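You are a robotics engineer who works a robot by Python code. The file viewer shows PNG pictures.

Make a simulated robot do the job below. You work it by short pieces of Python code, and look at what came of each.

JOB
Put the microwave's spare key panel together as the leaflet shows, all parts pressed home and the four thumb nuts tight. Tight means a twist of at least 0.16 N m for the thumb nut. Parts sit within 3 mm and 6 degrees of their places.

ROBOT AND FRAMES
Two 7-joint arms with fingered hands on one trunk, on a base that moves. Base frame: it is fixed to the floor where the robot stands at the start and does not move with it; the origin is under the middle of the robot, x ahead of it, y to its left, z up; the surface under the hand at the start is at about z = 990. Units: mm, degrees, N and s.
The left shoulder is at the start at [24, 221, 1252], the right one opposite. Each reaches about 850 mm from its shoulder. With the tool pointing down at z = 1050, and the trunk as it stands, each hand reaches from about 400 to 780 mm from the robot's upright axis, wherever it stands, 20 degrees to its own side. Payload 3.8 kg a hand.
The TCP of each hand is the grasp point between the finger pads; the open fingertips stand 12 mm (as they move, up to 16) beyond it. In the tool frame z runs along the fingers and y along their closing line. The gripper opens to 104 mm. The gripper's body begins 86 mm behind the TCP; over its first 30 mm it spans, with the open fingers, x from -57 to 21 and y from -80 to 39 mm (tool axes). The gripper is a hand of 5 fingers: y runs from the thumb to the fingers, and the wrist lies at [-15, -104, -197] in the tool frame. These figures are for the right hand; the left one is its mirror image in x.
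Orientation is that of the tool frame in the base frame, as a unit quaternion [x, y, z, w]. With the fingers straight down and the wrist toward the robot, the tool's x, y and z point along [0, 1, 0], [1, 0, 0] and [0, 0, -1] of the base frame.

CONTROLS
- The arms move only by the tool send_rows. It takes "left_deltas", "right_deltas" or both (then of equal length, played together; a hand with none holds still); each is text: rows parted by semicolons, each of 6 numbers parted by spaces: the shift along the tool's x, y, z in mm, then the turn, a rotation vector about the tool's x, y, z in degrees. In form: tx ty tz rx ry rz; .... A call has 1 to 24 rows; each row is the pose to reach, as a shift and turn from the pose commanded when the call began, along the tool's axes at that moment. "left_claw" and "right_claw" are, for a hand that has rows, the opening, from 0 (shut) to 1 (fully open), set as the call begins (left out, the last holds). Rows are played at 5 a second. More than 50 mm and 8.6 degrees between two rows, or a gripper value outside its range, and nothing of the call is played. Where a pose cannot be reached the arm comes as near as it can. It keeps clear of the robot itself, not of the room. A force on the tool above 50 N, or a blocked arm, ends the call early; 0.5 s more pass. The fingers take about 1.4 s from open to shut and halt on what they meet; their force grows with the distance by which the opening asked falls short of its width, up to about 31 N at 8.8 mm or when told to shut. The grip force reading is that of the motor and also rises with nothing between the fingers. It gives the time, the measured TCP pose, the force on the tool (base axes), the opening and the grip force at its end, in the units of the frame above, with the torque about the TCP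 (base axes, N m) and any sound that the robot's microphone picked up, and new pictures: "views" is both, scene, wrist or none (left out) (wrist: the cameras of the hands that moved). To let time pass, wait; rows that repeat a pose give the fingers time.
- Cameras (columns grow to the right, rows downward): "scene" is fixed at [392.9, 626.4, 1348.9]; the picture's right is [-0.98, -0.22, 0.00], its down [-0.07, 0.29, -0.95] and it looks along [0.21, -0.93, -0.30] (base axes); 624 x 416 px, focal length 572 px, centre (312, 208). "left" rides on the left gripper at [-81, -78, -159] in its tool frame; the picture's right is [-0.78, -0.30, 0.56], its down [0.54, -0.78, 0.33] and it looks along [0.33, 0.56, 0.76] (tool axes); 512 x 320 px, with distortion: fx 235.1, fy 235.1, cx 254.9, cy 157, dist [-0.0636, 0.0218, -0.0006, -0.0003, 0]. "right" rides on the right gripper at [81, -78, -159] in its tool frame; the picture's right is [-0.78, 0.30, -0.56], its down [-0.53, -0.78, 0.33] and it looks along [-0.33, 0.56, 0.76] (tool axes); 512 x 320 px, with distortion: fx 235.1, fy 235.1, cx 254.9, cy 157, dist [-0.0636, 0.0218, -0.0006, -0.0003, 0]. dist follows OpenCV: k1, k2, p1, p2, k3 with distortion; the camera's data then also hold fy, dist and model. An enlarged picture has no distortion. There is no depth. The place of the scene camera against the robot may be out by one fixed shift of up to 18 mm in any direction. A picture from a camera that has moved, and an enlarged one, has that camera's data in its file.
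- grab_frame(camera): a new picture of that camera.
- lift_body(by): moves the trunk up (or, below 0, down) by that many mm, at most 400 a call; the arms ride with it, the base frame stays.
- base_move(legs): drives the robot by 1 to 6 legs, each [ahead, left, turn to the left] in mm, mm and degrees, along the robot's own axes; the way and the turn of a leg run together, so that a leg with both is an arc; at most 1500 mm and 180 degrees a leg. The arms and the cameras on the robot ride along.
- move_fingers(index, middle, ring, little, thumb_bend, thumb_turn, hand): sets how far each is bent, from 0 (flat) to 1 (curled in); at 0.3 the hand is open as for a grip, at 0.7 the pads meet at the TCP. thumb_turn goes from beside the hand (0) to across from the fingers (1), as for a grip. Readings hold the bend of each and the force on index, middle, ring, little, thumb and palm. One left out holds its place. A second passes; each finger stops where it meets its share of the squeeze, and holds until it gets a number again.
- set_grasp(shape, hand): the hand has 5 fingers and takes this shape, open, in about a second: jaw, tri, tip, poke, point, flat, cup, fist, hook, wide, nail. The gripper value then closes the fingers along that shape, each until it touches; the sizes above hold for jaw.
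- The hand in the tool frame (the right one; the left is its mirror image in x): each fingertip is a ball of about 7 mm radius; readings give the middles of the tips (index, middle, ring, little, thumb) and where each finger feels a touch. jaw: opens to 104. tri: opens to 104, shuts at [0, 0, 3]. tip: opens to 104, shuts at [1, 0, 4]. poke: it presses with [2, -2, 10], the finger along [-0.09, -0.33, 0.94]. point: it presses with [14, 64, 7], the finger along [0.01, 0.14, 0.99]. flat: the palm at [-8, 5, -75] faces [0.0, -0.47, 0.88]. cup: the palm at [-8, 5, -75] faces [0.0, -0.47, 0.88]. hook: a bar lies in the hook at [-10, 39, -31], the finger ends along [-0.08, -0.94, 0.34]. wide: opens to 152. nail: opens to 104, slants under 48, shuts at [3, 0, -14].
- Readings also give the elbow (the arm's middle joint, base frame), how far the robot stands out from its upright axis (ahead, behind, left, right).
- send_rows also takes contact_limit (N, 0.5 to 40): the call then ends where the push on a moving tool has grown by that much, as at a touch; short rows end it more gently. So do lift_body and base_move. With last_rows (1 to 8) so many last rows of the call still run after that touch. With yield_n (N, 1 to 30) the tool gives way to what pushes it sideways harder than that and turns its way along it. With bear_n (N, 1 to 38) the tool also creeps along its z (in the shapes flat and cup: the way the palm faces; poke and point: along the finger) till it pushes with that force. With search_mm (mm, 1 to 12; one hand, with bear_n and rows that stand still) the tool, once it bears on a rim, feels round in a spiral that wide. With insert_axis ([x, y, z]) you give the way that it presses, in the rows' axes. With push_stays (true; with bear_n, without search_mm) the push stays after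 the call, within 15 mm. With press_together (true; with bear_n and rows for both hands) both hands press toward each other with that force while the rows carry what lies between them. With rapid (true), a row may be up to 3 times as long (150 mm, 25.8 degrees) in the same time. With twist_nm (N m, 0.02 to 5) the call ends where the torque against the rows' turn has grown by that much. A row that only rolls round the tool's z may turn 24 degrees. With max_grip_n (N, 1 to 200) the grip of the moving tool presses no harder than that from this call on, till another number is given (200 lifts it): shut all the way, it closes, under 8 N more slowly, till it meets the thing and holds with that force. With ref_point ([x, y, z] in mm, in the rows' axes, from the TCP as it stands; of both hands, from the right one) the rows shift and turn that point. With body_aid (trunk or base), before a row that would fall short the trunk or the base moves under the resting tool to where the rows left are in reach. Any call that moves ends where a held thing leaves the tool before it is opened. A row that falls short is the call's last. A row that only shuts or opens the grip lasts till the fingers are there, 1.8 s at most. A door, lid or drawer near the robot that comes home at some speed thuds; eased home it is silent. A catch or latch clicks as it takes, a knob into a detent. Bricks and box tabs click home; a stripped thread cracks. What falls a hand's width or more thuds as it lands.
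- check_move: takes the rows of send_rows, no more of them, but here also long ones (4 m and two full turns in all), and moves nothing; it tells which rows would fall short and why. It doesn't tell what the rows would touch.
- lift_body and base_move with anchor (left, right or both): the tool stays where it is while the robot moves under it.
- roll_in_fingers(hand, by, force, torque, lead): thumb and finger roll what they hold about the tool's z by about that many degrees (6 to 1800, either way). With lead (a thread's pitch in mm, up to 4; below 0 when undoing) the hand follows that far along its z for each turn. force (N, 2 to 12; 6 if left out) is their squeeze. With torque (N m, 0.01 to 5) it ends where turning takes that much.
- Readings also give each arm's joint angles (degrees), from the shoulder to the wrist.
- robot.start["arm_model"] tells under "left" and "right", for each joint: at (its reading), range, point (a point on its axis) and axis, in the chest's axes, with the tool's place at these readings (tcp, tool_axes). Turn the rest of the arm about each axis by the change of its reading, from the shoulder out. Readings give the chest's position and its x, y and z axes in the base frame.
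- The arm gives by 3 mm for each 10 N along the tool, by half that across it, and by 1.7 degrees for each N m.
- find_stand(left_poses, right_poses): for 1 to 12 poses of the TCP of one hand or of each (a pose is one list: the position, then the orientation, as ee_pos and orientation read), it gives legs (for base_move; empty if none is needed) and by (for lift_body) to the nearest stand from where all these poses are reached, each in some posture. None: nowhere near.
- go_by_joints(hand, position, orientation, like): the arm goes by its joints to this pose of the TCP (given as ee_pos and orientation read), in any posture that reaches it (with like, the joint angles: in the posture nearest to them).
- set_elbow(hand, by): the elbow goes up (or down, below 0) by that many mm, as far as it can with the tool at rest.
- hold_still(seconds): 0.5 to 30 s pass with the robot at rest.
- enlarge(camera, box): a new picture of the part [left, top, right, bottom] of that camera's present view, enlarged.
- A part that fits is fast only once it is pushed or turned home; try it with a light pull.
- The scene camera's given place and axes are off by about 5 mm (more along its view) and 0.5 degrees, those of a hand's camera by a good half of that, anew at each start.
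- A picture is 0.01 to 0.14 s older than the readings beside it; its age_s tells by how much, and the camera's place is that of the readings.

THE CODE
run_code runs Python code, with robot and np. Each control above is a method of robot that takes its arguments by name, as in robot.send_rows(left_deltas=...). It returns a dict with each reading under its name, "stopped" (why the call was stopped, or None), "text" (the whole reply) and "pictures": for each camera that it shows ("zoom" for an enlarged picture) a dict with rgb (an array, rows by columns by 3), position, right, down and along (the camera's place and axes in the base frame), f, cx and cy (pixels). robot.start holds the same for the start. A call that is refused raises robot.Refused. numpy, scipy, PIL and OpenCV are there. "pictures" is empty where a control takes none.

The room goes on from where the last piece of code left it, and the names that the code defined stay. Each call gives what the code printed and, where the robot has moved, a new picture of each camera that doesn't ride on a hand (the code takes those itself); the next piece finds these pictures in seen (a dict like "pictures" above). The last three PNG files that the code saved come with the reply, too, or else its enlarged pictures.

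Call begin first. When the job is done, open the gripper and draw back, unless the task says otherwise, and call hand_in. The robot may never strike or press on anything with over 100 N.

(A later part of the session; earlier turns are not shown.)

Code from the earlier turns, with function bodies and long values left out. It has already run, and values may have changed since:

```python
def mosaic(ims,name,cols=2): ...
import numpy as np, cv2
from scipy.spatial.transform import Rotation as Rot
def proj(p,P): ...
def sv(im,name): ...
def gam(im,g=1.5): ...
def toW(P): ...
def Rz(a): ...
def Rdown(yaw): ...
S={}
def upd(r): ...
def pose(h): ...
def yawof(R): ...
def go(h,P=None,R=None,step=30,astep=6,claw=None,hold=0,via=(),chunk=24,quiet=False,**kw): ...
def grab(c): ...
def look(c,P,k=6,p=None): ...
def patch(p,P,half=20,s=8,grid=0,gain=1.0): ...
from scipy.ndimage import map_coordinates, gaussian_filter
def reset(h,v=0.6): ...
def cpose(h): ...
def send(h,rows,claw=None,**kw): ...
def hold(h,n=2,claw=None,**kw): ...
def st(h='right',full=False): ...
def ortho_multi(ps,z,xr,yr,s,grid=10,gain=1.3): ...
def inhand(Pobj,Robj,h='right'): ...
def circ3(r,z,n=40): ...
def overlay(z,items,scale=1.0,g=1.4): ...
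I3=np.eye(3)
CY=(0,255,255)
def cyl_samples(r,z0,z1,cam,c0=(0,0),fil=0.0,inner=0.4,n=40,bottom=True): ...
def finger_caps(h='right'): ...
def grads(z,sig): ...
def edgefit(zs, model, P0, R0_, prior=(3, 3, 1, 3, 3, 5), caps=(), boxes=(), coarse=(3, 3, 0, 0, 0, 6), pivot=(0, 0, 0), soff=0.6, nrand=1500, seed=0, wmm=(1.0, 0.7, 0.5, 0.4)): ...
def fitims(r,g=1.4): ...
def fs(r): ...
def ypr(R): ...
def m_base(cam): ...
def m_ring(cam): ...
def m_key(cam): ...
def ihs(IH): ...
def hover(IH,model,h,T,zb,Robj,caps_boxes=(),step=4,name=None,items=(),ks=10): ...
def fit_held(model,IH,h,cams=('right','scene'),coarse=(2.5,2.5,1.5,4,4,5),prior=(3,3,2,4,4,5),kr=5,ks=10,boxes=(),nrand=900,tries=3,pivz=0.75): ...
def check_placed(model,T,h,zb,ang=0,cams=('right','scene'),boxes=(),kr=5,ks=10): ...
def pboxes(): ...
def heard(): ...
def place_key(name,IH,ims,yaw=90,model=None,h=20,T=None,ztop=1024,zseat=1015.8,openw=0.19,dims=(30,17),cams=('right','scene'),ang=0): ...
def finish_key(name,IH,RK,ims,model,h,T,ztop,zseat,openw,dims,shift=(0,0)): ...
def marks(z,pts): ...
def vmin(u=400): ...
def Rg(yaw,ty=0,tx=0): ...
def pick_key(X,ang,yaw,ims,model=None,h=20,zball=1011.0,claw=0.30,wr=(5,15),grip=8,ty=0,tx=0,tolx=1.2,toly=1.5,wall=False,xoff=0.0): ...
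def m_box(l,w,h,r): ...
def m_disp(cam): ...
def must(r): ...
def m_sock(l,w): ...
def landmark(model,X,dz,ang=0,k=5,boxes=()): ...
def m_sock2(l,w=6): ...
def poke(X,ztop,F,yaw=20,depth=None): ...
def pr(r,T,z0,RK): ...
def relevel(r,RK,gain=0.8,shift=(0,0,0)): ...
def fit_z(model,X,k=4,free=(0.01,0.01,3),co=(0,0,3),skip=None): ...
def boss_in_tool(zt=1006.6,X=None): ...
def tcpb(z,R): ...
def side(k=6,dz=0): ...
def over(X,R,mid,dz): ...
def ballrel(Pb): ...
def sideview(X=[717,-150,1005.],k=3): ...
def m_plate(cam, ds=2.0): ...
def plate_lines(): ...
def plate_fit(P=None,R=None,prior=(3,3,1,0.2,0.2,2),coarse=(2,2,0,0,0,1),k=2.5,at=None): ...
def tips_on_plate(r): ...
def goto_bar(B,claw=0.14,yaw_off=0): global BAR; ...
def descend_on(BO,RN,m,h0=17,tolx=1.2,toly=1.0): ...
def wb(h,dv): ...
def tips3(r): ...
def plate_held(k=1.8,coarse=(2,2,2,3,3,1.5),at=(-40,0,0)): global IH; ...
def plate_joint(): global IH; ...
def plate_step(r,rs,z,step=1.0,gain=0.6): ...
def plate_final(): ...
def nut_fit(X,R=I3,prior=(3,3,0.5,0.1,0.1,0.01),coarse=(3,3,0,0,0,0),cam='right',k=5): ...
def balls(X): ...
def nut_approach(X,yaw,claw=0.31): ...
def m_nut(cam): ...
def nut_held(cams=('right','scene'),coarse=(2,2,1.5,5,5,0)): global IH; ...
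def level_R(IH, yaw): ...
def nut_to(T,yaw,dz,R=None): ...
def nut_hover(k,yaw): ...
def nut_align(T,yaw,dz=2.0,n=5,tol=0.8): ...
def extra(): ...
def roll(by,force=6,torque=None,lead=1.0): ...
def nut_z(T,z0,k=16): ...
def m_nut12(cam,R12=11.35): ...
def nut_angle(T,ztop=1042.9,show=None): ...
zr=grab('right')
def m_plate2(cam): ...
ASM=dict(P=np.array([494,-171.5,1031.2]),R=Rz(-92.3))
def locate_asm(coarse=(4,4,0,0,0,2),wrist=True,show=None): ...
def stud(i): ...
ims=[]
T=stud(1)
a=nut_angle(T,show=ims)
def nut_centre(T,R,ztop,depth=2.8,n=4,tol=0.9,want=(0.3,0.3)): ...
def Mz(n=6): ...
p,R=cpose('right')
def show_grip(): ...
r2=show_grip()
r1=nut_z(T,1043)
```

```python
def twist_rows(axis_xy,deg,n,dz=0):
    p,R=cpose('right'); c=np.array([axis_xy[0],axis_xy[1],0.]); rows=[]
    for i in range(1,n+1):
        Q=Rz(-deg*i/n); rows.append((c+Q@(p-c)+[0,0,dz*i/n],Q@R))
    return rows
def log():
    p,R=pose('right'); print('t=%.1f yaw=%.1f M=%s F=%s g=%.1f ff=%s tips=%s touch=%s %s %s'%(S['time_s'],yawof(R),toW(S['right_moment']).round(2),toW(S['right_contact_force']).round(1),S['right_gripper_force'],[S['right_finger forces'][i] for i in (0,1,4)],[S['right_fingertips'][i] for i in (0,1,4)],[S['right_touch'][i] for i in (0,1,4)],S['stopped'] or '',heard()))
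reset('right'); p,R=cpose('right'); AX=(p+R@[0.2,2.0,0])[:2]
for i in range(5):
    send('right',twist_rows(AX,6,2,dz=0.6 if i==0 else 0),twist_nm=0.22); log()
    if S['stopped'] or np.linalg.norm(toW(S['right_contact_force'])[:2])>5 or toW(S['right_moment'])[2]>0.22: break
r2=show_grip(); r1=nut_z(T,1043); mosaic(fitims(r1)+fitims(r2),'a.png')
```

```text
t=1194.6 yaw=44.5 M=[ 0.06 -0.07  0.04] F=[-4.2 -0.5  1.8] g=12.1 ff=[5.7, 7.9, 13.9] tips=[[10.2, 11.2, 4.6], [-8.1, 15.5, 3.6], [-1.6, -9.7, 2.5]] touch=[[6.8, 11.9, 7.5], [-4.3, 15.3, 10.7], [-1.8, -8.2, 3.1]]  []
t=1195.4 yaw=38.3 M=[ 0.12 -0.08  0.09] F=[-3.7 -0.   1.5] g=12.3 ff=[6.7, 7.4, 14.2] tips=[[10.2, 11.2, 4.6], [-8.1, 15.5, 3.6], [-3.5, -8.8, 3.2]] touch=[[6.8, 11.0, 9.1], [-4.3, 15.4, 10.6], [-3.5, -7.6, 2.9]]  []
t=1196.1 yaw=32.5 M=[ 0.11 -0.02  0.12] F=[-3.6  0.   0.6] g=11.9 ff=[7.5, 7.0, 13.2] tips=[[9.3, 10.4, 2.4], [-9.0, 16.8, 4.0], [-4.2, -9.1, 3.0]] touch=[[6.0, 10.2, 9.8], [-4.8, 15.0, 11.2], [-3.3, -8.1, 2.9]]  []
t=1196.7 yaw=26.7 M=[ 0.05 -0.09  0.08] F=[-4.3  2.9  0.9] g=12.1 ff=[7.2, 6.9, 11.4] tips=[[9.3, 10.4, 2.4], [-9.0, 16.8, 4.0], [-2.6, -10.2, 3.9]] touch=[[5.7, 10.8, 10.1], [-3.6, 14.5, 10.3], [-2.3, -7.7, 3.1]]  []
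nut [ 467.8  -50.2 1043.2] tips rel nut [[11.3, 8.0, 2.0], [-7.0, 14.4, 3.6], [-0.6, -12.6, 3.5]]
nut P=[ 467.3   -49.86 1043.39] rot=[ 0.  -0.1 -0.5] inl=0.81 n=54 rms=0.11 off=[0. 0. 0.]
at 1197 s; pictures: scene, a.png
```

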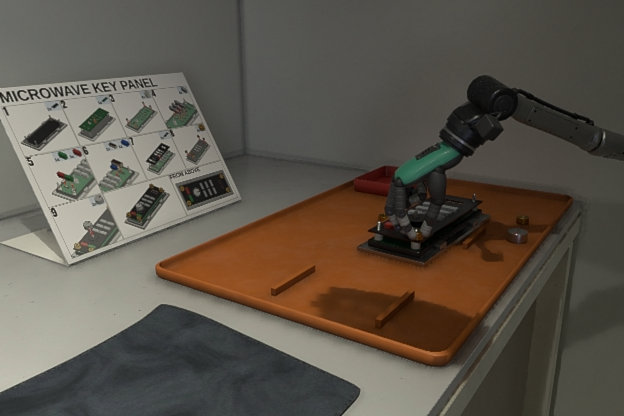

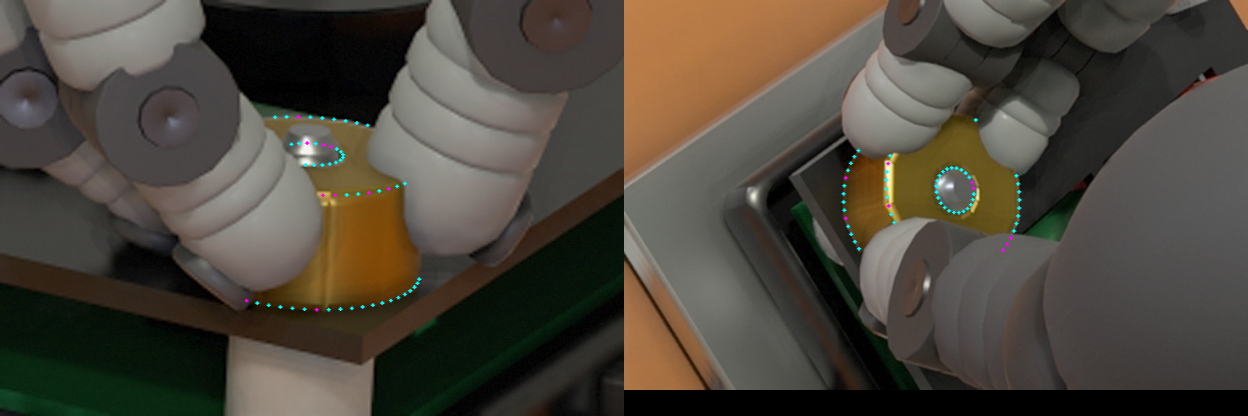

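```python
hold('right',3,claw=0.30)
p,R=cpose('right'); go('right',[T[0],T[1],1066],None,step=6,quiet=True)
upd(robot.set_grasp(shape='tip',hand='right')); reset('right'); hold('right',2,claw=0.30)
go('right',[T[0],T[1],1066],Rdown(56),step=6,hold=1,quiet=True)
ims=[]; a=nut_angle(T,show=ims)
def nut_angle(T,ztop=1043.1,show=None):
    r=nut_fit([T[0],T[1],ztop],prior=(3,3,1,0.1,0.1,0.01),k=7); z=r['cor'][0][0]; caps=finger_caps()
    # radial profile of the outline -> phase of its 12th harmonic
    P=r['P']; cam=z['position']; g=z['rgb'].astype(float); num=0; n=0; A=[];Rr=[]
    for a in np.radians(np.arange(0,360,1.5)):
        d=np.array([np.cos(a),np.sin(a),0]); c=(cam-P)[:2]@d[:2]/np.linalg.norm((cam-P)[:2])
        if abs(c)<0.25: continue
        zz=-11.85 if c>0 else -0.25
        rr=np.arange(10.0,12.2,0.02); X=P+rr[:,None]*d+[0,0,zz]
        uv=proj(z,X); col=np.stack([map_coordinates(g[...,k],[uv[:,1],uv[:,0]],order=1) for k in range(3)],1)
        y=col[:,0]-col[:,2]
        if y[:10].mean()<25 or abs(y[-10:].mean())>15 or col[-10:].mean()>110: continue
        h=(y[:10].mean()+y[-10:].mean())/2; j=np.where(y>h)[0][-1]; A.append(a); Rr.append(rr[j])
    A=np.array(A); Rr=np.array(Rr); side=(np.cos(A)*(cam-P)[0]+np.sin(A)*(cam-P)[1]>0).astype(float)
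    B=np.c_[np.cos(12*A),np.sin(12*A)]
    for s_ in (side,1-side): B=np.c_[B,s_,s_*np.cos(A),s_*np.sin(A)]
    c=np.linalg.lstsq(B,Rr,rcond=None)[0]; ang=np.degrees(np.arctan2(c[1],c[0]))/12%30
    print('  nut angle %.1f amp %.2f n %d res %.3f'%(ang,np.hypot(c[0],c[1]),len(A),np.std(Rr-B@c)))
    if show is not None: show.append(overlay(z,[([circ3(11.35,-0.2,12)],P,Rz(ang),CY)],624/512))
    return ang
a=nut_angle(T,show=ims); mosaic(ims,'a.png')
```

```text
angle [(np.float64(0.082), np.float64(4.0)), (np.float64(0.082), np.float64(5.1)), (np.float64(0.109), np.float64(10.2)), (np.float64(0.134), np.float64(23.3))]
  nut angle 5.4 amp 0.15 n 165 res 0.047
at 1204 s; pictures: scene, a.png
```

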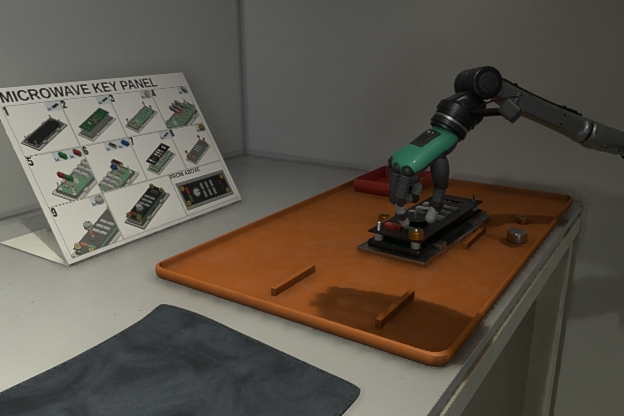

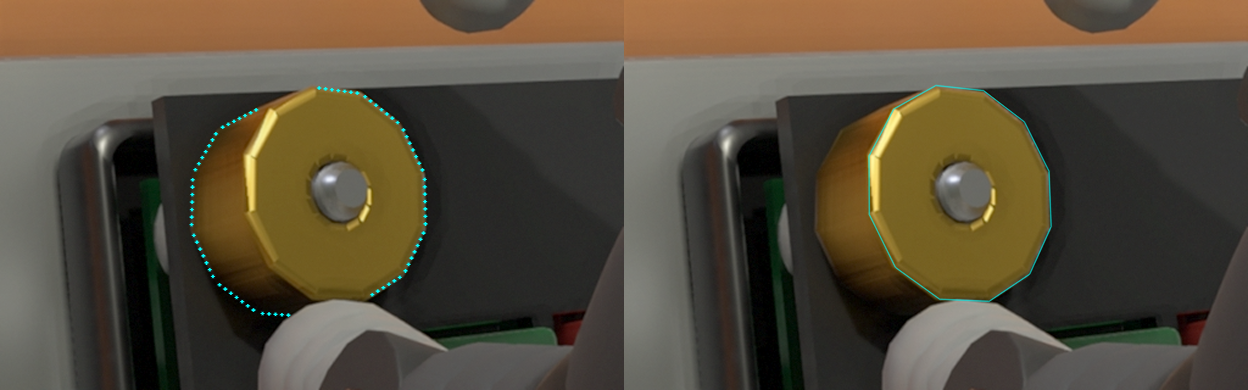

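```python
def tip_grip(T,yaw,N,want=(0.3,0.3),claw=0.27,R=None):
    hold('right',2,claw=claw)
    R=Rdown(yaw) if R is None else R
    p,_=cpose('right')
    if p[2]>1052: go('right',[T[0],T[1],1050],R,step=6,quiet=True)
    r=nut_centre(T,R,1043.1,depth=0.5,want=want)
    S['right_touch']=[None]*5
    p,R=cpose('right'); go('right',p+[0,0,-6],None,step=0.6,contact_limit=2.5,quiet=True); print('z',pose('right')[0][2].round(1),S['right_touch'])
    hold('right',6,claw=0.0,max_grip_n=N); log(); r2=show_grip(); return r2
r2=tip_grip(T,56,12); ims=fitims(r2)
reset('right'); p,R=cpose('right'); AX=(p+R@inhand(r2['P'],I3)[0])[:2]
send('right',twist_rows(AX,30,4),twist_nm=0.2); log()
r2=show_grip(); r1=nut_z(T,1043); mosaic(ims+fitims(r1)+fitims(r2),'a.png')
```

```text
nut in tool [0.4 0.5 2.9] tcp z - top 3.5 inl 0.90
r t=1210 p=[ 466.3  -50.3 1043.8] (-cmd [-1.   0.2  0.8]) yaw=56.2 z=[-0.2 -0.1] F=[-0.4  0.2  2.2] M=[-0.    0.04 -0.03] w=26.2 g=0.1 elb=[ 165. -323. 1141.] stop=stopped in row 10 (right hand): the force on the tool changed by as much as was asked; the commanded pose now lies on the row's line, as far along as the tool got
   | stopped in row 10 (right hand): the force on the tool changed by as much as was asked; the commanded pose now lies on the row's line, as far along as the tool got
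z 1043.8 [None, None, None, None, None]
t=1211.9 yaw=56.3 M=[ 0.08 -0.    0.08] F=[-4.7  6.4  2.8] g=12.1 ff=[12.3, 0.0, 9.8] tips=[[1.1, 10.7, 4.1], [-8.0, -2.7, -58.2], [3.9, -10.3, 2.6]] touch=[[-2.0, 9.3, 8.1], None, [1.1, -8.1, 4.5]]  []
nut [ 468.   -49.6 1043.1] tips rel nut [[7.2, 10.6, 3.1], [-1.9, -2.8, -59.2], [10.0, -10.4, 1.6]]
t=1213.2 yaw=26.6 M=[0.16 0.03 0.06] F=[-4.5 15.  -0.8] g=11.6 ff=[13.9, 0.0, 7.9] tips=[[2.4, 5.6, 2.8], [-8.4, -2.0, -58.1], [5.0, -6.1, 0.6]] touch=[[-2.8, 5.8, 9.2], None, [0.8, -4.6, 6.5]]  []
Traceback (most recent call last):
  File "code164", line 13, in <module>
    r2=show_grip(); r1=nut_z(T,1043); mosaic(ims+fitims(r1)+fitims(r2),'a.png')
  File "code161", line 26, in show_grip
    r2=nut_fit([T[0],T[1],1043]); p1,R1=pose('right'); tips=np.array(S['right_fingertips'])
  File "code145", line 5, in nut_fit
    return edgefit([z],m_nut,np.array(X,float),R,prior=prior,coarse=coarse,caps=finger_caps(),nrand=400,pivot=(0,0,-3))
ValueError: need at least one array to concatenate
at 1213 s; pictures: scene, 2360_zoom.png, 2364_zoom.png, 2367_zoom.png
```

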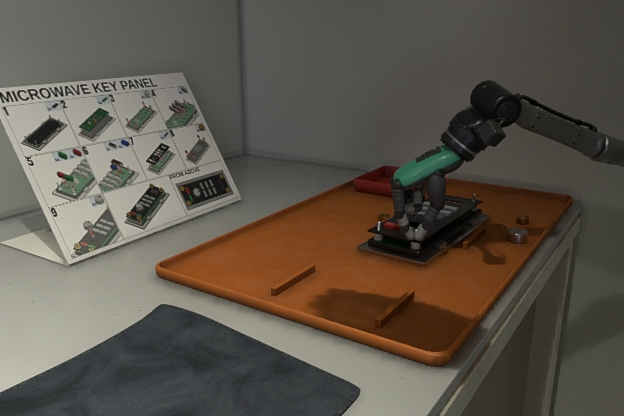

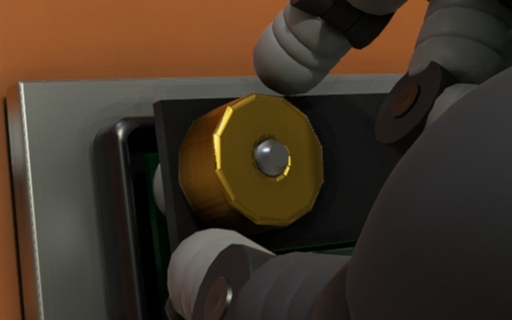

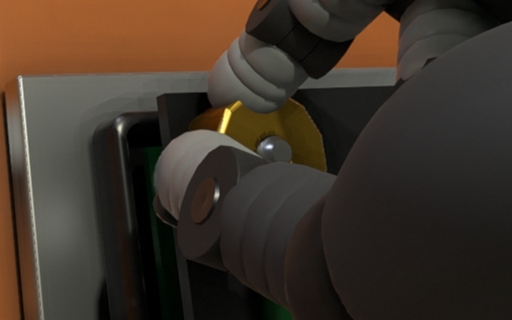

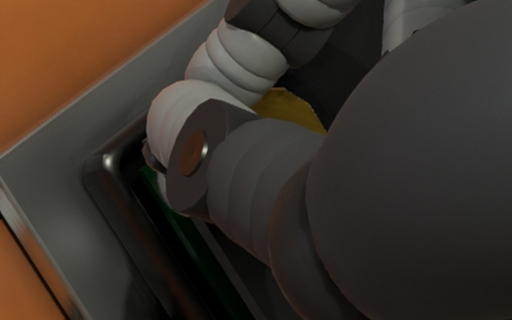

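```python
hold('right',4,claw=0.36); log(); reset('right')
p,R=cpose('right'); go('right',[p[0],p[1],1066],None,step=5,contact_limit=5)
go('right',[T[0],T[1],1075],Rdown(50),step=6,hold=1,quiet=True)
ims=[]; locate_asm(wrist=False,show=ims); T=stud(1); print(T); a=nut_angle(T,show=ims); mosaic(ims,'a.png')
```

```text
!! off command by [-0.82  5.74 -2.7 ]
t=1216.3 yaw=26.9 M=[ 0.01 -0.02 -0.01] F=[ 0.5 -0.1  0.2] g=0.2 ff=[0.1, 0.1, 0.1] tips=[[-0.4, 26.2, 4.2], [-6.8, -4.1, -46.4], [-0.6, -26.9, 2.8]] touch=[[-2.8, 5.8, 9.2], None, [0.8, -4.6, 6.5]]  []
  !! off command by [ 5.38 -9.72  1.  ]
r t=1218 p=[ 469.8  -48.1 1067. ] (-cmd [0. 0. 0.]) yaw=26.0 z=[0.3 0. ] F=[-0.1 -0.5 -0.3] M=[0. 0. 0.] w=35.9 g=0.2 elb=[ 165. -322. 1140.] stop=None
scene P=[ 496.66 -172.07 1031.22] rot=[-92.3  -0.    0. ] inl=0.97 n=412 rms=0.08 off=[0. 0. 0.]
[ 468.44  -50.01 1045.2 ]
  nut angle 12.0 amp 0.15 n 169 res 0.043
at 1219 s; pictures: scene, a.png
```

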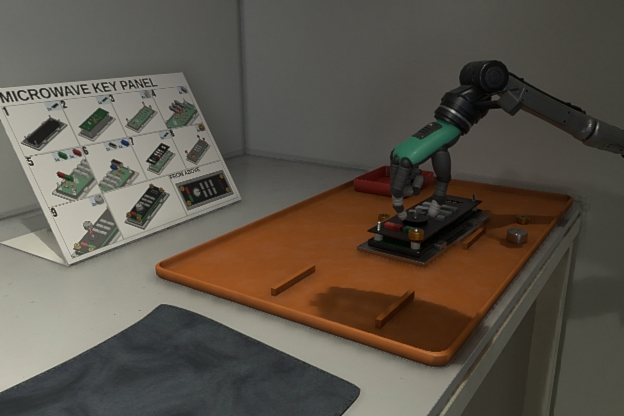

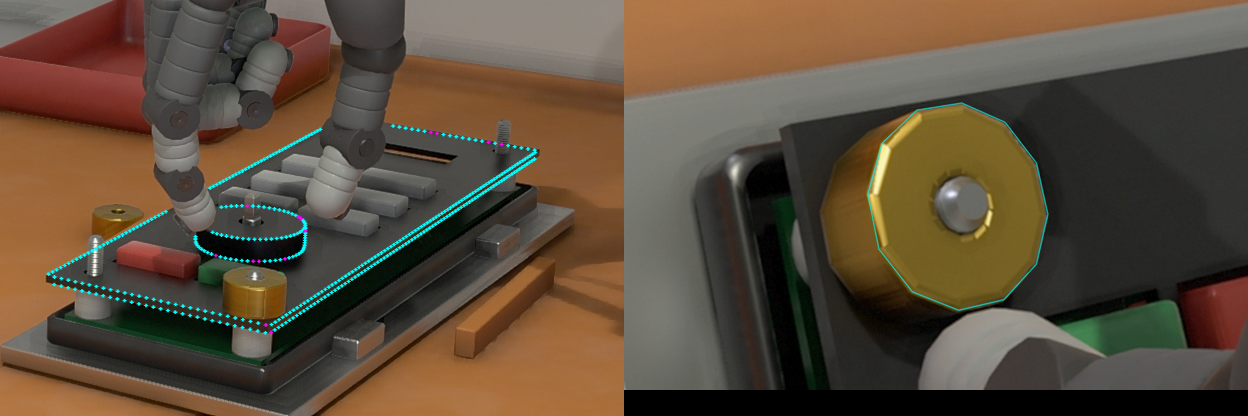

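```python
upd(robot.set_grasp(shape='tri',hand='right')); reset('right'); hold('right',2,claw=0.27)
def axis_torque(Tn):
    p,R=pose('right'); F=toW(S['right_contact_force']); M=toW(S['right_moment']); return M[2]+((p[0]-Tn[0])*F[1]-(p[1]-Tn[1])*F[0])/1000
def tri_stroke(T,yaw,N,deg,n,tx=3,want=(0.5,1.5),lift=0.8,twist=None,ims=None,centre=True,ty=0):
    R=Rg(yaw,ty,tx); p,_=cpose('right')
    if p[2]>1052: go('right',[T[0],T[1],1050],R,step=6,quiet=True)
    r=nut_centre(T,R,1043.2,depth=0.3,want=want); a0=nut_angle(T)
    p,R=cpose('right'); go('right',[p[0],p[1],1044.3+lift-0.8],None,step=0.8,hold=1,contact_limit=2.5,quiet=True)
    S['right_touch']=[None]*5
    hold('right',5,claw=0.0,max_grip_n=N); log()
    p,R=cpose('right'); AX=(p+R@[*want,0])[:2]
    kw={} if twist is None else dict(twist_nm=twist)
    send('right',twist_rows(AX,deg,n),**kw); log(); print('   torque on nut %.3f'%axis_torque(T),'z %.1f'%pose('right')[0][2])
    if ims is not None: grab('scene'); ims.append(gam(look('scene',[T[0],T[1],1038],14)['rgb'],1.3))
    hold('right',3,claw=0.28); a1=nut_angle(T); d=(a0-a1+8)%30-8; print('==> turned cw %.1f'%d); return d
ims=[]
for i in range(2): tri_stroke(T,50,9,12,2,ims=ims)
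mosaic(ims,'a.png')
```

```text
nut in tool [ 1.4 -0.9  1.5] tcp z - top 3.0 inl 0.89
   nut in tool [2.4 2.3 2.4] tcp z - top 3.6 inl 0.94
   nut in tool [ 0.4 -1.2  2.2] tcp z - top 3.3 inl 0.94
   nut in tool [0.9 1.6 0.8] tcp z - top 2.1 inl 0.92
  nut angle 11.9 amp 0.14 n 172 res 0.058
t=1230.6 yaw=49.6 M=[ 0.02 -0.02  0.  ] F=[-1.4  0.9  0.9] g=9.9 ff=[5.3, 5.0, 7.1] tips=[[9.1, 10.4, 4.5], [-9.6, 16.8, 4.3], [0.8, -11.3, 3.0]] touch=[[7.9, 9.0, 5.9], [-3.9, 13.4, 10.6], [0.5, -9.4, 3.2]]  []
t=1231.5 yaw=38.2 M=[ 0.1  -0.07  0.1 ] F=[-2.1  4.3  0.3] g=9.4 ff=[6.2, 5.5, 7.6] tips=[[9.3, 9.3, 3.5], [-9.2, 17.0, 4.0], [-0.7, -10.5, 3.0]] touch=[[6.1, 9.9, 9.4], [-5.5, 14.9, 11.1], [-1.5, -7.7, 2.0]]  []
   torque on nut 0.083 z 1044.4
  nut angle 11.1 amp 0.13 n 182 res 0.061
==> turned cw 0.8
   nut in tool [ 1.3 -1.5  2.7] tcp z - top 3.8 inl 0.93
   nut in tool [-0.4  2.8  2. ] tcp z - top 3.7 inl 0.88
   nut in tool [1.3 0.6 2. ] tcp z - top 3.7 inl 0.93
   nut in tool [2.2 3.1 0.9] tcp z - top 2.5 inl 0.84
  nut angle 10.4 amp 0.13 n 171 res 0.056
t=1241.0 yaw=49.8 M=[ 0.01 -0.11  0.  ] F=[ 2.8 -0.7  2.4] g=8.5 ff=[3.6, 7.1, 8.3] tips=[[7.9, 14.5, 4.6], [-9.1, 14.3, 3.2], [0.4, -9.3, 2.6]] touch=[[8.3, 12.9, 4.2], [-4.6, 13.2, 11.2], [0.0, -8.5, 2.8]]  []
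t=1241.9 yaw=38.0 M=[ 0.02 -0.09  0.03] F=[ 1.8 -0.6  1.3] g=9.3 ff=[3.2, 5.6, 7.6] tips=[[7.7, 14.7, 3.8], [-9.1, 14.5, 5.5], [-2.0, -9.9, 3.3]] touch=[[6.6, 11.8, 4.2], [-6.3, 13.6, 12.4], [-1.9, -8.5, 3.6]]  []
   torque on nut 0.037 z 1043.9
  nut angle 14.4 amp 0.14 n 184 res 0.061
==> turned cw -4.0
at 1244 s; pictures: scene, a.png
```

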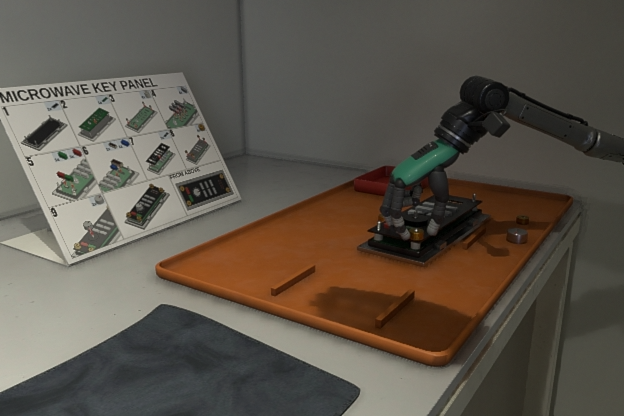

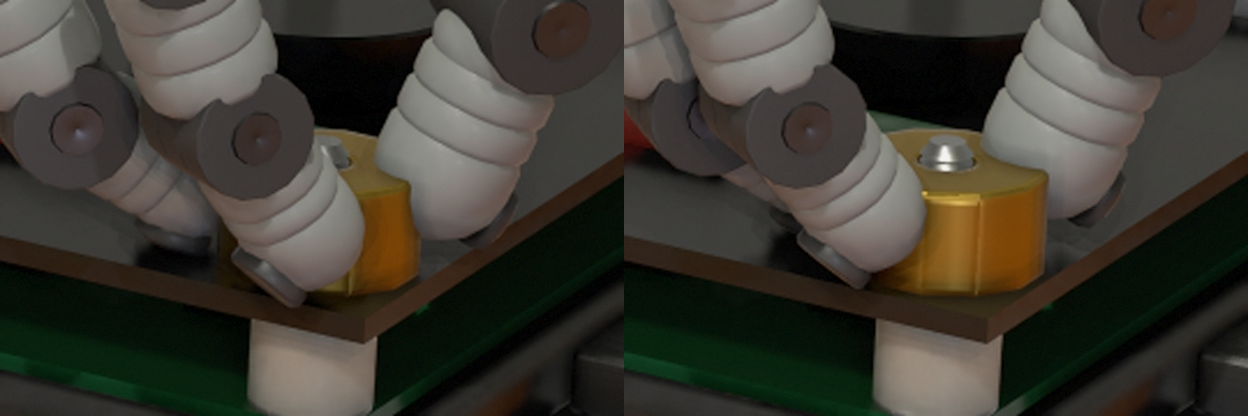

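```python
def shape(s,claw):
    p,R=cpose('right')
    if p[2]<1062: go('right',[p[0],p[1],1064],None,step=6,quiet=True)
    upd(robot.set_grasp(shape=s,hand='right')); reset('right'); hold('right',2,claw=claw)
def slog(T):
    p,R=pose('right'); F=R.T@toW(S['right_contact_force'])
    print(' t=%.1f yaw=%.0f Tq=%.3f Ftool=%s g=%.1f w=%.1f ff=%s tips=%s touch=%s tcp-T=%s %s %s'%(S['time_s'],yawof(R),axis_torque(T),F.round(1),S['right_gripper_force'],S['right_gripper_width'],[S['right_finger forces'][i] for i in (0,4)],[S['right_fingertips'][i] for i in (0,4)],[S['right_touch'][i] for i in (0,4)],(R.T@(p-T))[:2].round(1),S['stopped'] or '',heard() or ''))
    return F
def stroke(T,R,N,steps,want=(1.0,0.0),ztcp=1043.6,twist=None,ims=None,claw=0.27,zoff=0,fmax=9):
    p,_=cpose('right'); hold('right',2,claw=claw)
    if np.isscalar(R): R=Rdown(R)
    if p[2]>1052+zoff: go('right',[T[0],T[1],1050+zoff],R,step=6,quiet=True)
    P=np.array([T[0],T[1],ztcp+2.5])-R@[*want,0]*[1,1,0]
    go('right',P,R,step=2,astep=5,hold=1,contact_limit=4,quiet=True); a0=nut_angle(T)
    for i in range(5):
        P[2]=ztcp; send('right',[(P+[0,0,1.2],R),(P,R),(P,R)],contact_limit=3)
        r=nut_fit([T[0],T[1],1043.2],prior=(3,3,1.0,0.1,0.1,0.01)); p1,R1=pose('right'); d=r['P']-p1; t=R1.T@d; t=t-R1.T@[0,0,1]*(t[2]-3+0*zoff)/(R1.T@[0,0,1])[2] if zoff==0 else t
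        e=t[:2]-want; print('   nut in tool',t.round(1),'z %.1f'%p1[2])
        if abs(e[0])<0.8 and abs(e[1])<1.5: break
        P=P+0.3*(R@[e[0],e[1],0])*[1,1,0]
    S['right_touch']=[None]*5
    hold('right',5,claw=0.0,max_grip_n=N); F=slog(T)
    p,R=cpose('right'); AX=(p+R@[*want,0])[:2]
    kw={} if twist is None else dict(twist_nm=twist)
    for deg,n in steps:
        if np.hypot(F[0],F[1])>fmax: break
        send('right',twist_rows(AX,deg,n),**kw); F=slog(T)
        if S['stopped']: break
    if ims is not None:
        grab('scene'); ims.append(gam(look('scene',[T[0],T[1],1038],14)['rgb'],1.3)); grab('right'); ims.append(cv2.resize(gam(look('right',[T[0],T[1],1040],5)['rgb'],1.3),(624,390)))
    hold('right',3,claw=claw+0.03); reset('right'); a1=nut_angle(T); d=(a0-a1+8)%30-8; print('==> turned cw %.1f'%d); return d
shape('tip',0.27); ims=[]
stroke(T,55,8,[(8,2)]*4,want=(1.3,0),ims=ims)
mosaic(ims,'a.png')
```

```text
nut angle 13.6 amp 0.15 n 169 res 0.051
   nut in tool [ 1.1 -2.2  3. ] z 1043.1
   nut in tool [ 0.7 -1.9  3. ] z 1043.7
   nut in tool [2.4 0.9 3. ] z 1043.7
   nut in tool [ 2.2 -1.6  3. ] z 1044.5
   nut in tool [ 2.7 -0.9  3. ] z 1043.7
 t=1256.7 yaw=55 Tq=0.030 Ftool=[-0.2 -0.  -0. ] g=8.2 w=22.4 ff=[6.2, 6.5] tips=[[1.3, 16.4, 2.9], [0.2, -15.9, 2.1]] touch=[[1.3, 12.9, 3.4], [0.1, -10.4, 2.2]] tcp-T=[-1.4 -0.7]  
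 t=1257.5 yaw=47 Tq=-0.010 Ftool=[-1.4 -0.4  0.2] g=8.8 w=21.6 ff=[4.0, 4.7] tips=[[1.0, 14.0, 2.3], [0.0, -13.2, 1.4]] touch=[[1.4, 12.1, 2.6], [0.5, -11.4, 2.3]] tcp-T=[-1.  -0.1]  
 t=1258.3 yaw=39 Tq=0.047 Ftool=[-1.4 -1.3  0.4] g=3.7 w=19.6 ff=[3.3, 4.3] tips=[[1.0, 14.0, 2.3], [-1.2, -14.3, 2.0]] touch=[[1.9, 12.1, 3.0], [0.5, -11.4, 2.0]] tcp-T=[-2.4 -0.4]  
 t=1259.3 yaw=31 Tq=-0.008 Ftool=[-0.7  0.3 -0.1] g=4.4 w=16.3 ff=[2.3, 2.2] tips=[[0.3, 14.1, 4.0], [1.0, -12.2, 1.2]] touch=[[1.3, 11.9, 3.6], [0.7, -10.1, 1.4]] tcp-T=[-2.  -1.4]  
 t=1260.4 yaw=23 Tq=-0.028 Ftool=[-0.5  0.7 -1.4] g=3.7 w=14.5 ff=[2.5, 2.4] tips=[[0.3, 14.1, 4.0], [-1.3, -13.6, 2.4]] touch=[[0.8, 12.4, 4.8], [-0.2, -10.5, 2.5]] tcp-T=[-2.6 -0.9]  
  nut angle 21.7 amp 0.14 n 194 res 0.053
==> turned cw 21.9
at 1262 s; pictures: scene, a.png
```

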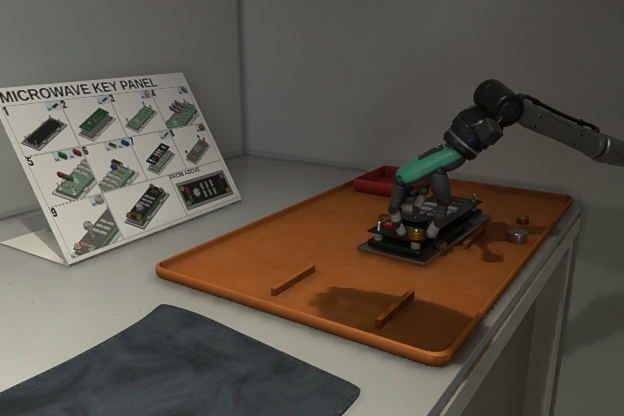

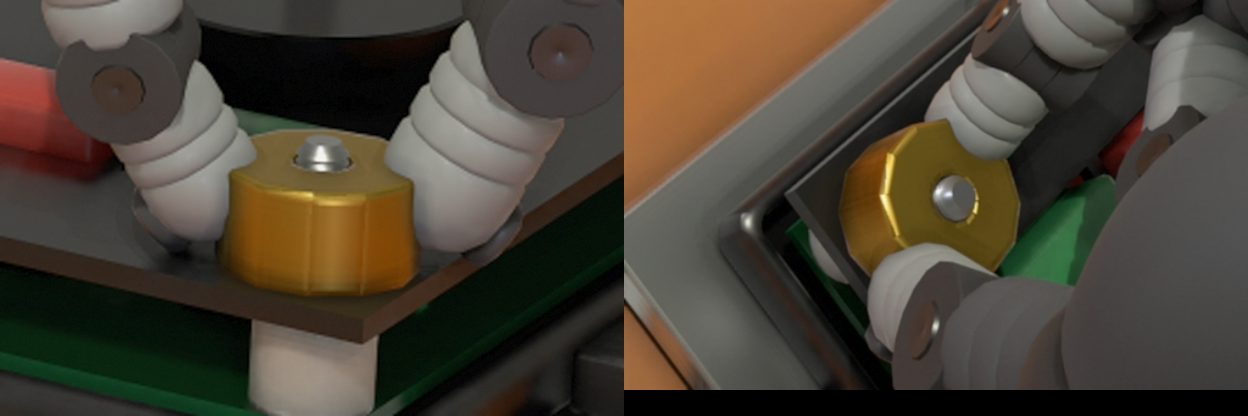

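```python
def snap(T,label=''):
    grab('scene'); z=look('scene',[T[0],T[1],1038.5],20); im=np.ascontiguousarray(gam(z['rgb'],1.2)[50:360,112:512])
    grab('right'); z=look('right',[T[0],T[1],1040],7); pz=patch(z,np.array([T[0],T[1],1043.2]),half=16,s=9.7)
    pz=pz[0] if isinstance(pz,tuple) else pz
    pz=cv2.resize(gam(pz,1.2),(310,310)); im=np.hstack([im[:,45:355],pz]); im=np.ascontiguousarray(im); cv2.putText(im,label,(5,20),0,0.6,(255,255,255),1); return im
R=Rdown(55); P=np.array([T[0],T[1],1043.4])-R@[1.0,0,0]
go('right',P+[0,0,2],R,step=2,astep=6,hold=0,quiet=True); hold('right',2,claw=0.27); go('right',P,R,step=1,hold=2,contact_limit=3,quiet=True)
ims=[snap(T,'open')]
S['right_touch']=[None]*5
hold('right',5,claw=0.0,max_grip_n=7); slog(T); ims.append(snap(T,'closed'))
upd(robot.hold_still(seconds=3)); slog(T); ims.append(snap(T,'3 s'))
p,R=cpose('right'); AX=(p+R@[1.0,0,0])[:2]
for i in range(4):
    send('right',twist_rows(AX,6,1)); slog(T); ims.append(snap(T,'%d'%(6*i+6)))
hold('right',3,claw=0.3); ims.append(snap(T,'open')); nut_angle(T)
mosaic(ims,'a.png')
```

```text
t=1267.8 yaw=55 Tq=0.011 Ftool=[ 0.7 -0.6 -1.4] g=7.1 w=13.6 ff=[5.0, 5.4] tips=[[1.1, 11.8, 3.6], [0.4, -15.2, 2.6]] touch=[[0.8, 10.7, 3.9], [0.1, -12.5, 3.3]] tcp-T=[0.2 1.2]  
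 t=1270.8 yaw=55 Tq=-0.000 Ftool=[-0.4 -0.  -1.8] g=7.5 w=13.6 ff=[5.5, 6.2] tips=[[1.4, 10.4, 4.3], [-0.6, -15.4, 2.7]] touch=[[1.0, 10.3, 3.7], [-1.2, -13.0, 2.8]] tcp-T=[0.2 1.3]  
 t=1271.9 yaw=49 Tq=0.020 Ftool=[-0.3  0.3 -1.5] g=6.5 w=14.1 ff=[5.7, 5.6] tips=[[0.9, 11.9, 3.5], [-1.7, -14.5, 1.2]] touch=[[0.9, 10.1, 3.7], [-1.0, -12.3, 1.6]] tcp-T=[0.3 0.9]  
 t=1272.6 yaw=43 Tq=0.010 Ftool=[ 0.2  0.4 -0.8] g=6.5 w=14.2 ff=[6.3, 4.9] tips=[[0.9, 11.9, 3.5], [-1.6, -14.1, 1.6]] touch=[[0.8, 11.2, 3.5], [-0.8, -12.7, 1.6]] tcp-T=[0.2 0.4]  
 t=1273.5 yaw=37 Tq=0.050 Ftool=[ 0.4  0.4 -1.7] g=6.6 w=13.9 ff=[5.7, 5.3] tips=[[0.9, 11.9, 3.5], [-2.4, -13.7, 1.8]] touch=[[1.1, 11.6, 3.9], [-1.3, -12.3, 1.2]] tcp-T=[0.  0.4]  
 t=1274.2 yaw=31 Tq=0.023 Ftool=[ 1.1  2.1 -2. ] g=7.5 w=13.9 ff=[5.3, 6.4] tips=[[0.9, 11.9, 3.5], [-0.6, -15.2, 2.6]] touch=[[1.0, 9.5, 4.6], [-1.7, -12.0, 1.8]] tcp-T=[-0.9  0.8]  
  nut angle 21.2 amp 0.14 n 190 res 0.054
at 1276 s; pictures: scene, a.png
```

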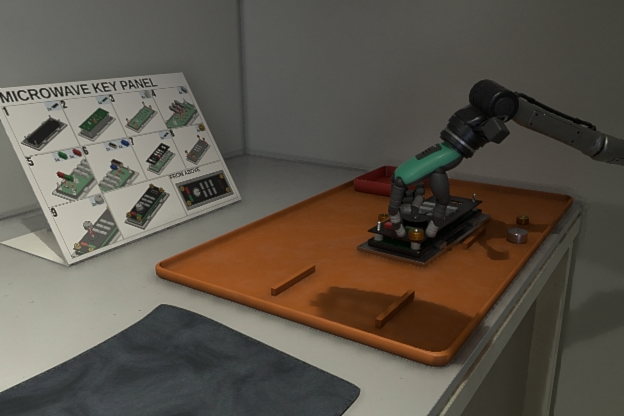

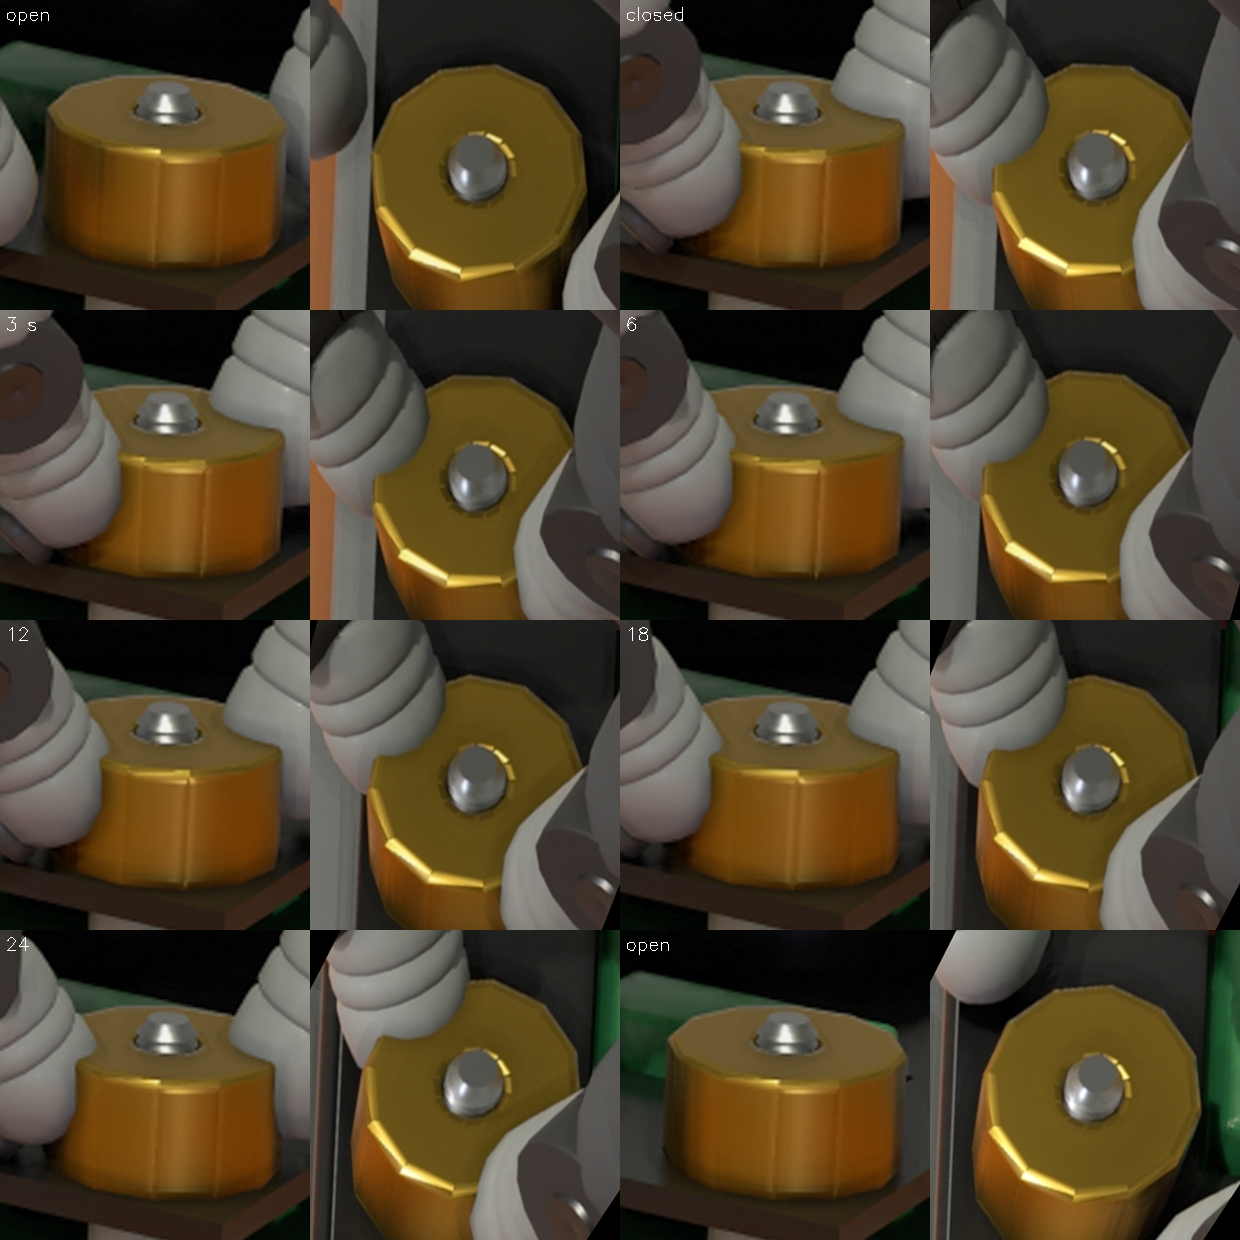

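```python
R=Rdown(45); P=np.array([T[0],T[1],1043.4])-R@[1.0,0,0]
go('right',P+[0,0,2],R,step=2,astep=6,hold=0,quiet=True); hold('right',2,claw=0.27); go('right',P,R,step=1,hold=2,contact_limit=3,quiet=True)
ims=[snap(T,'open')]
S['right_touch']=[None]*5
hold('right',5,claw=0.0,max_grip_n=6); slog(T); ims.append(snap(T,'closed'))
p,R=cpose('right'); go('right',p+[0,0,4],None,step=0.7,hold=1,contact_limit=2.5); slog(T); ims.append(snap(T,'pulled'))
go('right',p,None,step=1,hold=1,contact_limit=2.5); slog(T)
hold('right',3,claw=0.3); ims.append(snap(T,'open')); nut_angle(T)
mosaic(ims,'a.png')
```

```text
t=1281.8 yaw=45 Tq=-0.020 Ftool=[-0.3 -0.   0.4] g=6.4 w=17.5 ff=[4.3, 4.3] tips=[[-0.4, 13.6, 4.5], [-0.7, -14.8, 1.7]] touch=[[1.5, 11.5, 4.1], [1.5, -11.1, 1.5]] tcp-T=[-2.  -0.2]  
r t=1284 p=[ 469.8  -51.  1045. ] (-cmd [ 0.5 -0.1  0. ]) yaw=44.8 z=[-0.1 -0.1] F=[ 0.4 -2.  -0.9] M=[ 0.04 -0.03  0.01] w=17.0 g=6.0 elb=[ 162. -327. 1134.] stop=stopped in row 6 (right hand): the force on the tool changed by as much as was asked; the commanded pose now lies on the row's line, as far along as the tool got
   | stopped in row 6 (right hand): the force on the tool changed by as much as was asked; the commanded pose now lies on the row's line, as far along as the tool got
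 t=1283.5 yaw=45 Tq=0.008 Ftool=[-1.7 -1.1  0.9] g=6.0 w=17.0 ff=[3.9, 5.0] tips=[[0.8, 12.8, 4.4], [-0.7, -14.8, 1.7]] touch=[[0.0, 10.5, 4.1], [0.0, -11.8, 2.3]] tcp-T=[-1.7  0.2] stopped in row 6 (right hand): the force on the tool changed by as much as was asked; the commanded pose now lies on the row's line, as far along as the tool got 
r t=1284 p=[ 469.7  -51.4 1044.6] (-cmd [ 0.4 -0.4  0.4]) yaw=44.8 z=[-0.1 -0.1] F=[ 0.1 -1.1  1. ] M=[-0.   -0.02 -0.01] w=17.1 g=6.0 elb=[ 162. -327. 1134.] stop=None
 t=1284.3 yaw=45 Tq=-0.011 Ftool=[-0.9 -0.7 -1. ] g=6.0 w=17.1 ff=[4.1, 5.0] tips=[[0.8, 12.8, 4.4], [-0.7, -14.8, 1.7]] touch=[[1.5, 10.7, 4.2], [0.4, -12.7, 2.2]] tcp-T=[-1.9 -0.1]  
  nut angle 21.0 amp 0.14 n 174 res 0.050
at 1286 s; pictures: scene, a.png
```

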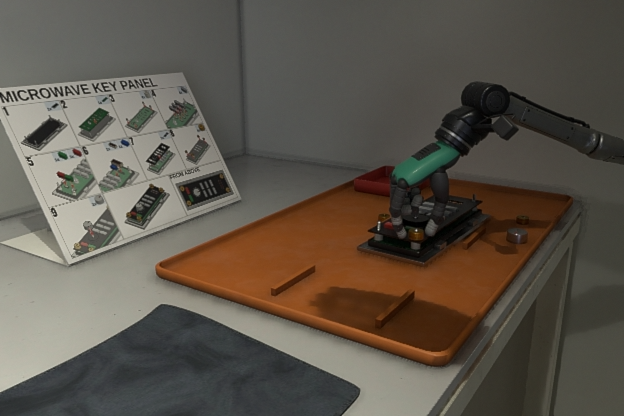

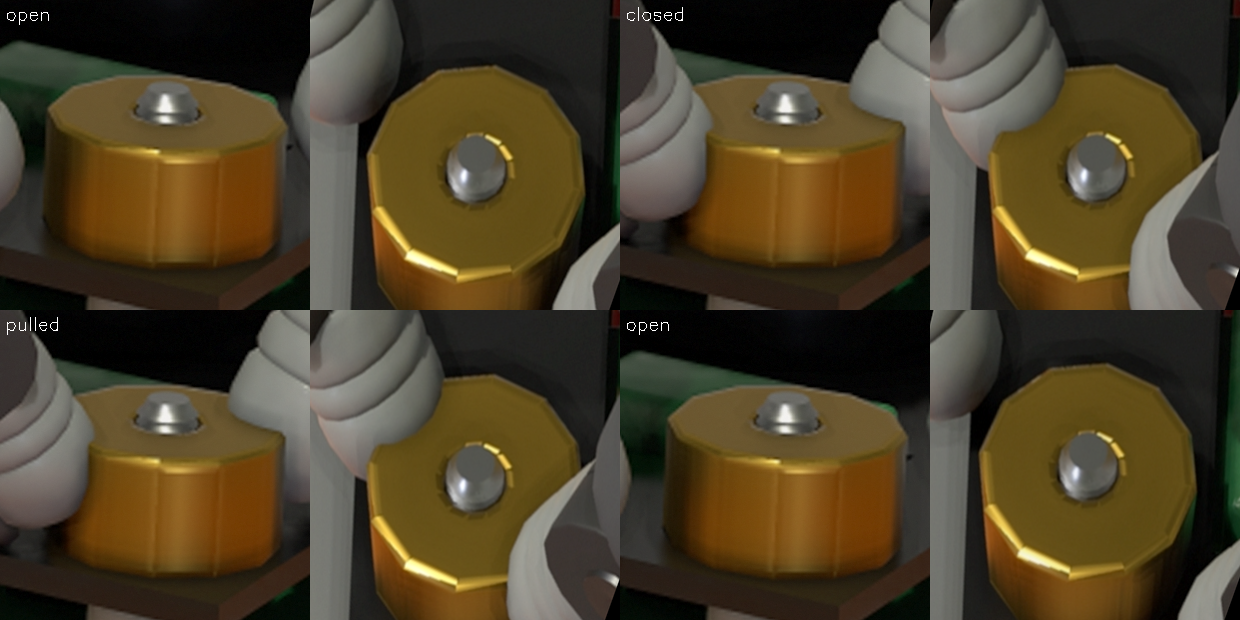

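```python
def wstroke(T,y0,deg,N,n=3,want=(1.0,0.0),z=1043.5,twist=None,claw=0.29,ims=None,measure=True,closing=4):
    R=Rdown(y0); P=np.array([T[0],T[1],z])-R@[*want,0]
    p,_=cpose('right')
    go('right',P,R,via=[([P[0],P[1],z+2],R)],step=3,astep=8,hold=1,claw=claw,quiet=True)
    a0=nut_angle(T) if measure else 0
    S['right_touch']=[None]*5
    hold('right',closing,claw=0.0,max_grip_n=N); F=slog(T)
    if np.hypot(F[0],F[1])<7:
        kw={} if twist is None else dict(twist_nm=twist)
        send('right',twist_rows(T[:2],deg,n),**kw); slog(T)
    stop=S['stopped']; tq=axis_torque(T); turned=y0-yawof(pose('right')[1])
    if ims is not None: ims.append(snap(T,'end'))
    hold('right',2,claw=claw)
    if stop: reset('right')
    a1=nut_angle(T) if measure else 0; d=(a0-a1)%30; print('==> wrist %.0f nut cw %.1f (mod 30) tq %.3f'%(turned,d,tq)); return stop,tq,d
def stud_out(T):
    # nut top against the stud's tip, both from one scene picture
    grab('scene'); z=look('scene',[T[0],T[1],1039],20); caps=finger_caps()
    r=edgefit([z],m_nut,np.array([T[0],T[1],1043.2]),I3,prior=(0.7,0.05,3,0.01,0.01,0.01),coarse=(1,0,2,0,0,0),caps=caps,nrand=300,pivot=(0,0,-6))
    zz=np.arange(1043.8,1046.8,0.01); g=z['rgb'].astype(float); o=[]
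    for dx in (-0.6,0,0.6):
        uv=proj(z,np.c_[np.full_like(zz,r['P'][0]+dx*0.92),np.full_like(zz,r['P'][1]+dx*0.38),zz+0.8]); o.append(map_coordinates(g[...,2],[uv[:,1],uv[:,0]],order=1))
    pf=gaussian_filter(np.mean(o,0),4); j=np.argmin(np.gradient(pf)); print('   nut top %.2f tip edge %.2f diff %.2f'%(r['P'][2],zz[j],zz[j]-r['P'][2])); return r['P'][2]
stud_out(T); ims=[]
for i in range(3):
    s,tq,d=wstroke(T,62,45,6.5,twist=0.14,ims=ims); stud_out(T)
    if s: break
mosaic(ims,'a.png')
```

```text
nut top 1043.21 tip edge 1044.22 diff 1.01
  nut angle 20.7 amp 0.15 n 148 res 0.051
 t=1289.3 yaw=62 Tq=0.030 Ftool=[-0.6  0.5 -1.7] g=5.3 w=10.6 ff=[6.4, 5.9] tips=[[0.4, 12.3, 4.3], [-1.5, -15.3, 3.4]] touch=[[0.7, 10.4, 3.8], [-0.1, -12.2, 2.6]] tcp-T=[-0.5  0.8]  
 t=1290.5 yaw=17 Tq=0.050 Ftool=[ 2.1  3.3 -2.2] g=6.4 w=6.5 ff=[9.7, 5.5] tips=[[0.9, 12.2, 4.9], [-2.9, -14.0, 3.4]] touch=[[0.3, 11.8, 5.3], [-3.2, -12.2, 2.7]] tcp-T=[-0.2 -0.2]  
  nut angle 11.6 amp 0.15 n 184 res 0.045
==> wrist 45 nut cw 9.1 (mod 30) tq 0.050
   nut top 1043.19 tip edge 1044.25 diff 1.06
  nut angle 12.3 amp 0.15 n 145 res 0.057
 t=1296.4 yaw=62 Tq=-0.071 Ftool=[ 1.   3.4 -7. ] g=6.3 w=8.6 ff=[0.0, 0.0] tips=[[2.2, 11.0, 5.1], [-1.0, -14.5, 2.9]] touch=[None, None] tcp-T=[-2.2  1.6]  
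 t=1297.7 yaw=17 Tq=-0.011 Ftool=[ 9.8  4.8 -1.4] g=6.1 w=8.2 ff=[11.5, 4.2] tips=[[2.5, 10.1, 3.6], [2.9, -11.4, 2.2]] touch=[[-0.9, 11.2, 6.1], [2.1, -8.0, 0.9]] tcp-T=[5.2 0.4]  
  !! off command by [-2.08  5.91 -0.1 ]
  nut angle 25.0 amp 0.15 n 174 res 0.046
==> wrist 45 nut cw 17.3 (mod 30) tq -0.011
   nut top 1043.14 tip edge 1044.24 diff 1.10
  !! off command by [ 1.26 -5.27  0.  ]
  nut angle 25.3 amp 0.13 n 153 res 0.050
 t=1304.7 yaw=62 Tq=-0.049 Ftool=[-3.4 -0.4 -2.4] g=6.1 w=7.1 ff=[6.2, 12.3] tips=[[0.1, 16.1, 3.4], [3.3, -8.7, 3.5]] touch=[[0.6, 13.4, 5.0], [0.1, -7.9, 8.1]] tcp-T=[-6.  -3.9]  
 t=1305.9 yaw=16 Tq=0.013 Ftool=[-7.4  1.5 -2.8] g=6.5 w=6.1 ff=[5.4, 6.0] tips=[[0.6, 12.9, 2.8], [-3.1, -1.1, 0.8]] touch=[[1.6, 11.2, 3.0], [-1.6, 0.1, 3.8]] tcp-T=[-12.5  -3.2]  
  !! off command by [ 1.69 -7.5   1.8 ]
  nut angle 6.5 amp 0.12 n 195 res 0.068
==> wrist 46 nut cw 18.8 (mod 30) tq 0.013
   nut top 1043.19 tip edge 1044.22 diff 1.03
at 1309 s; pictures: scene, a.png
```

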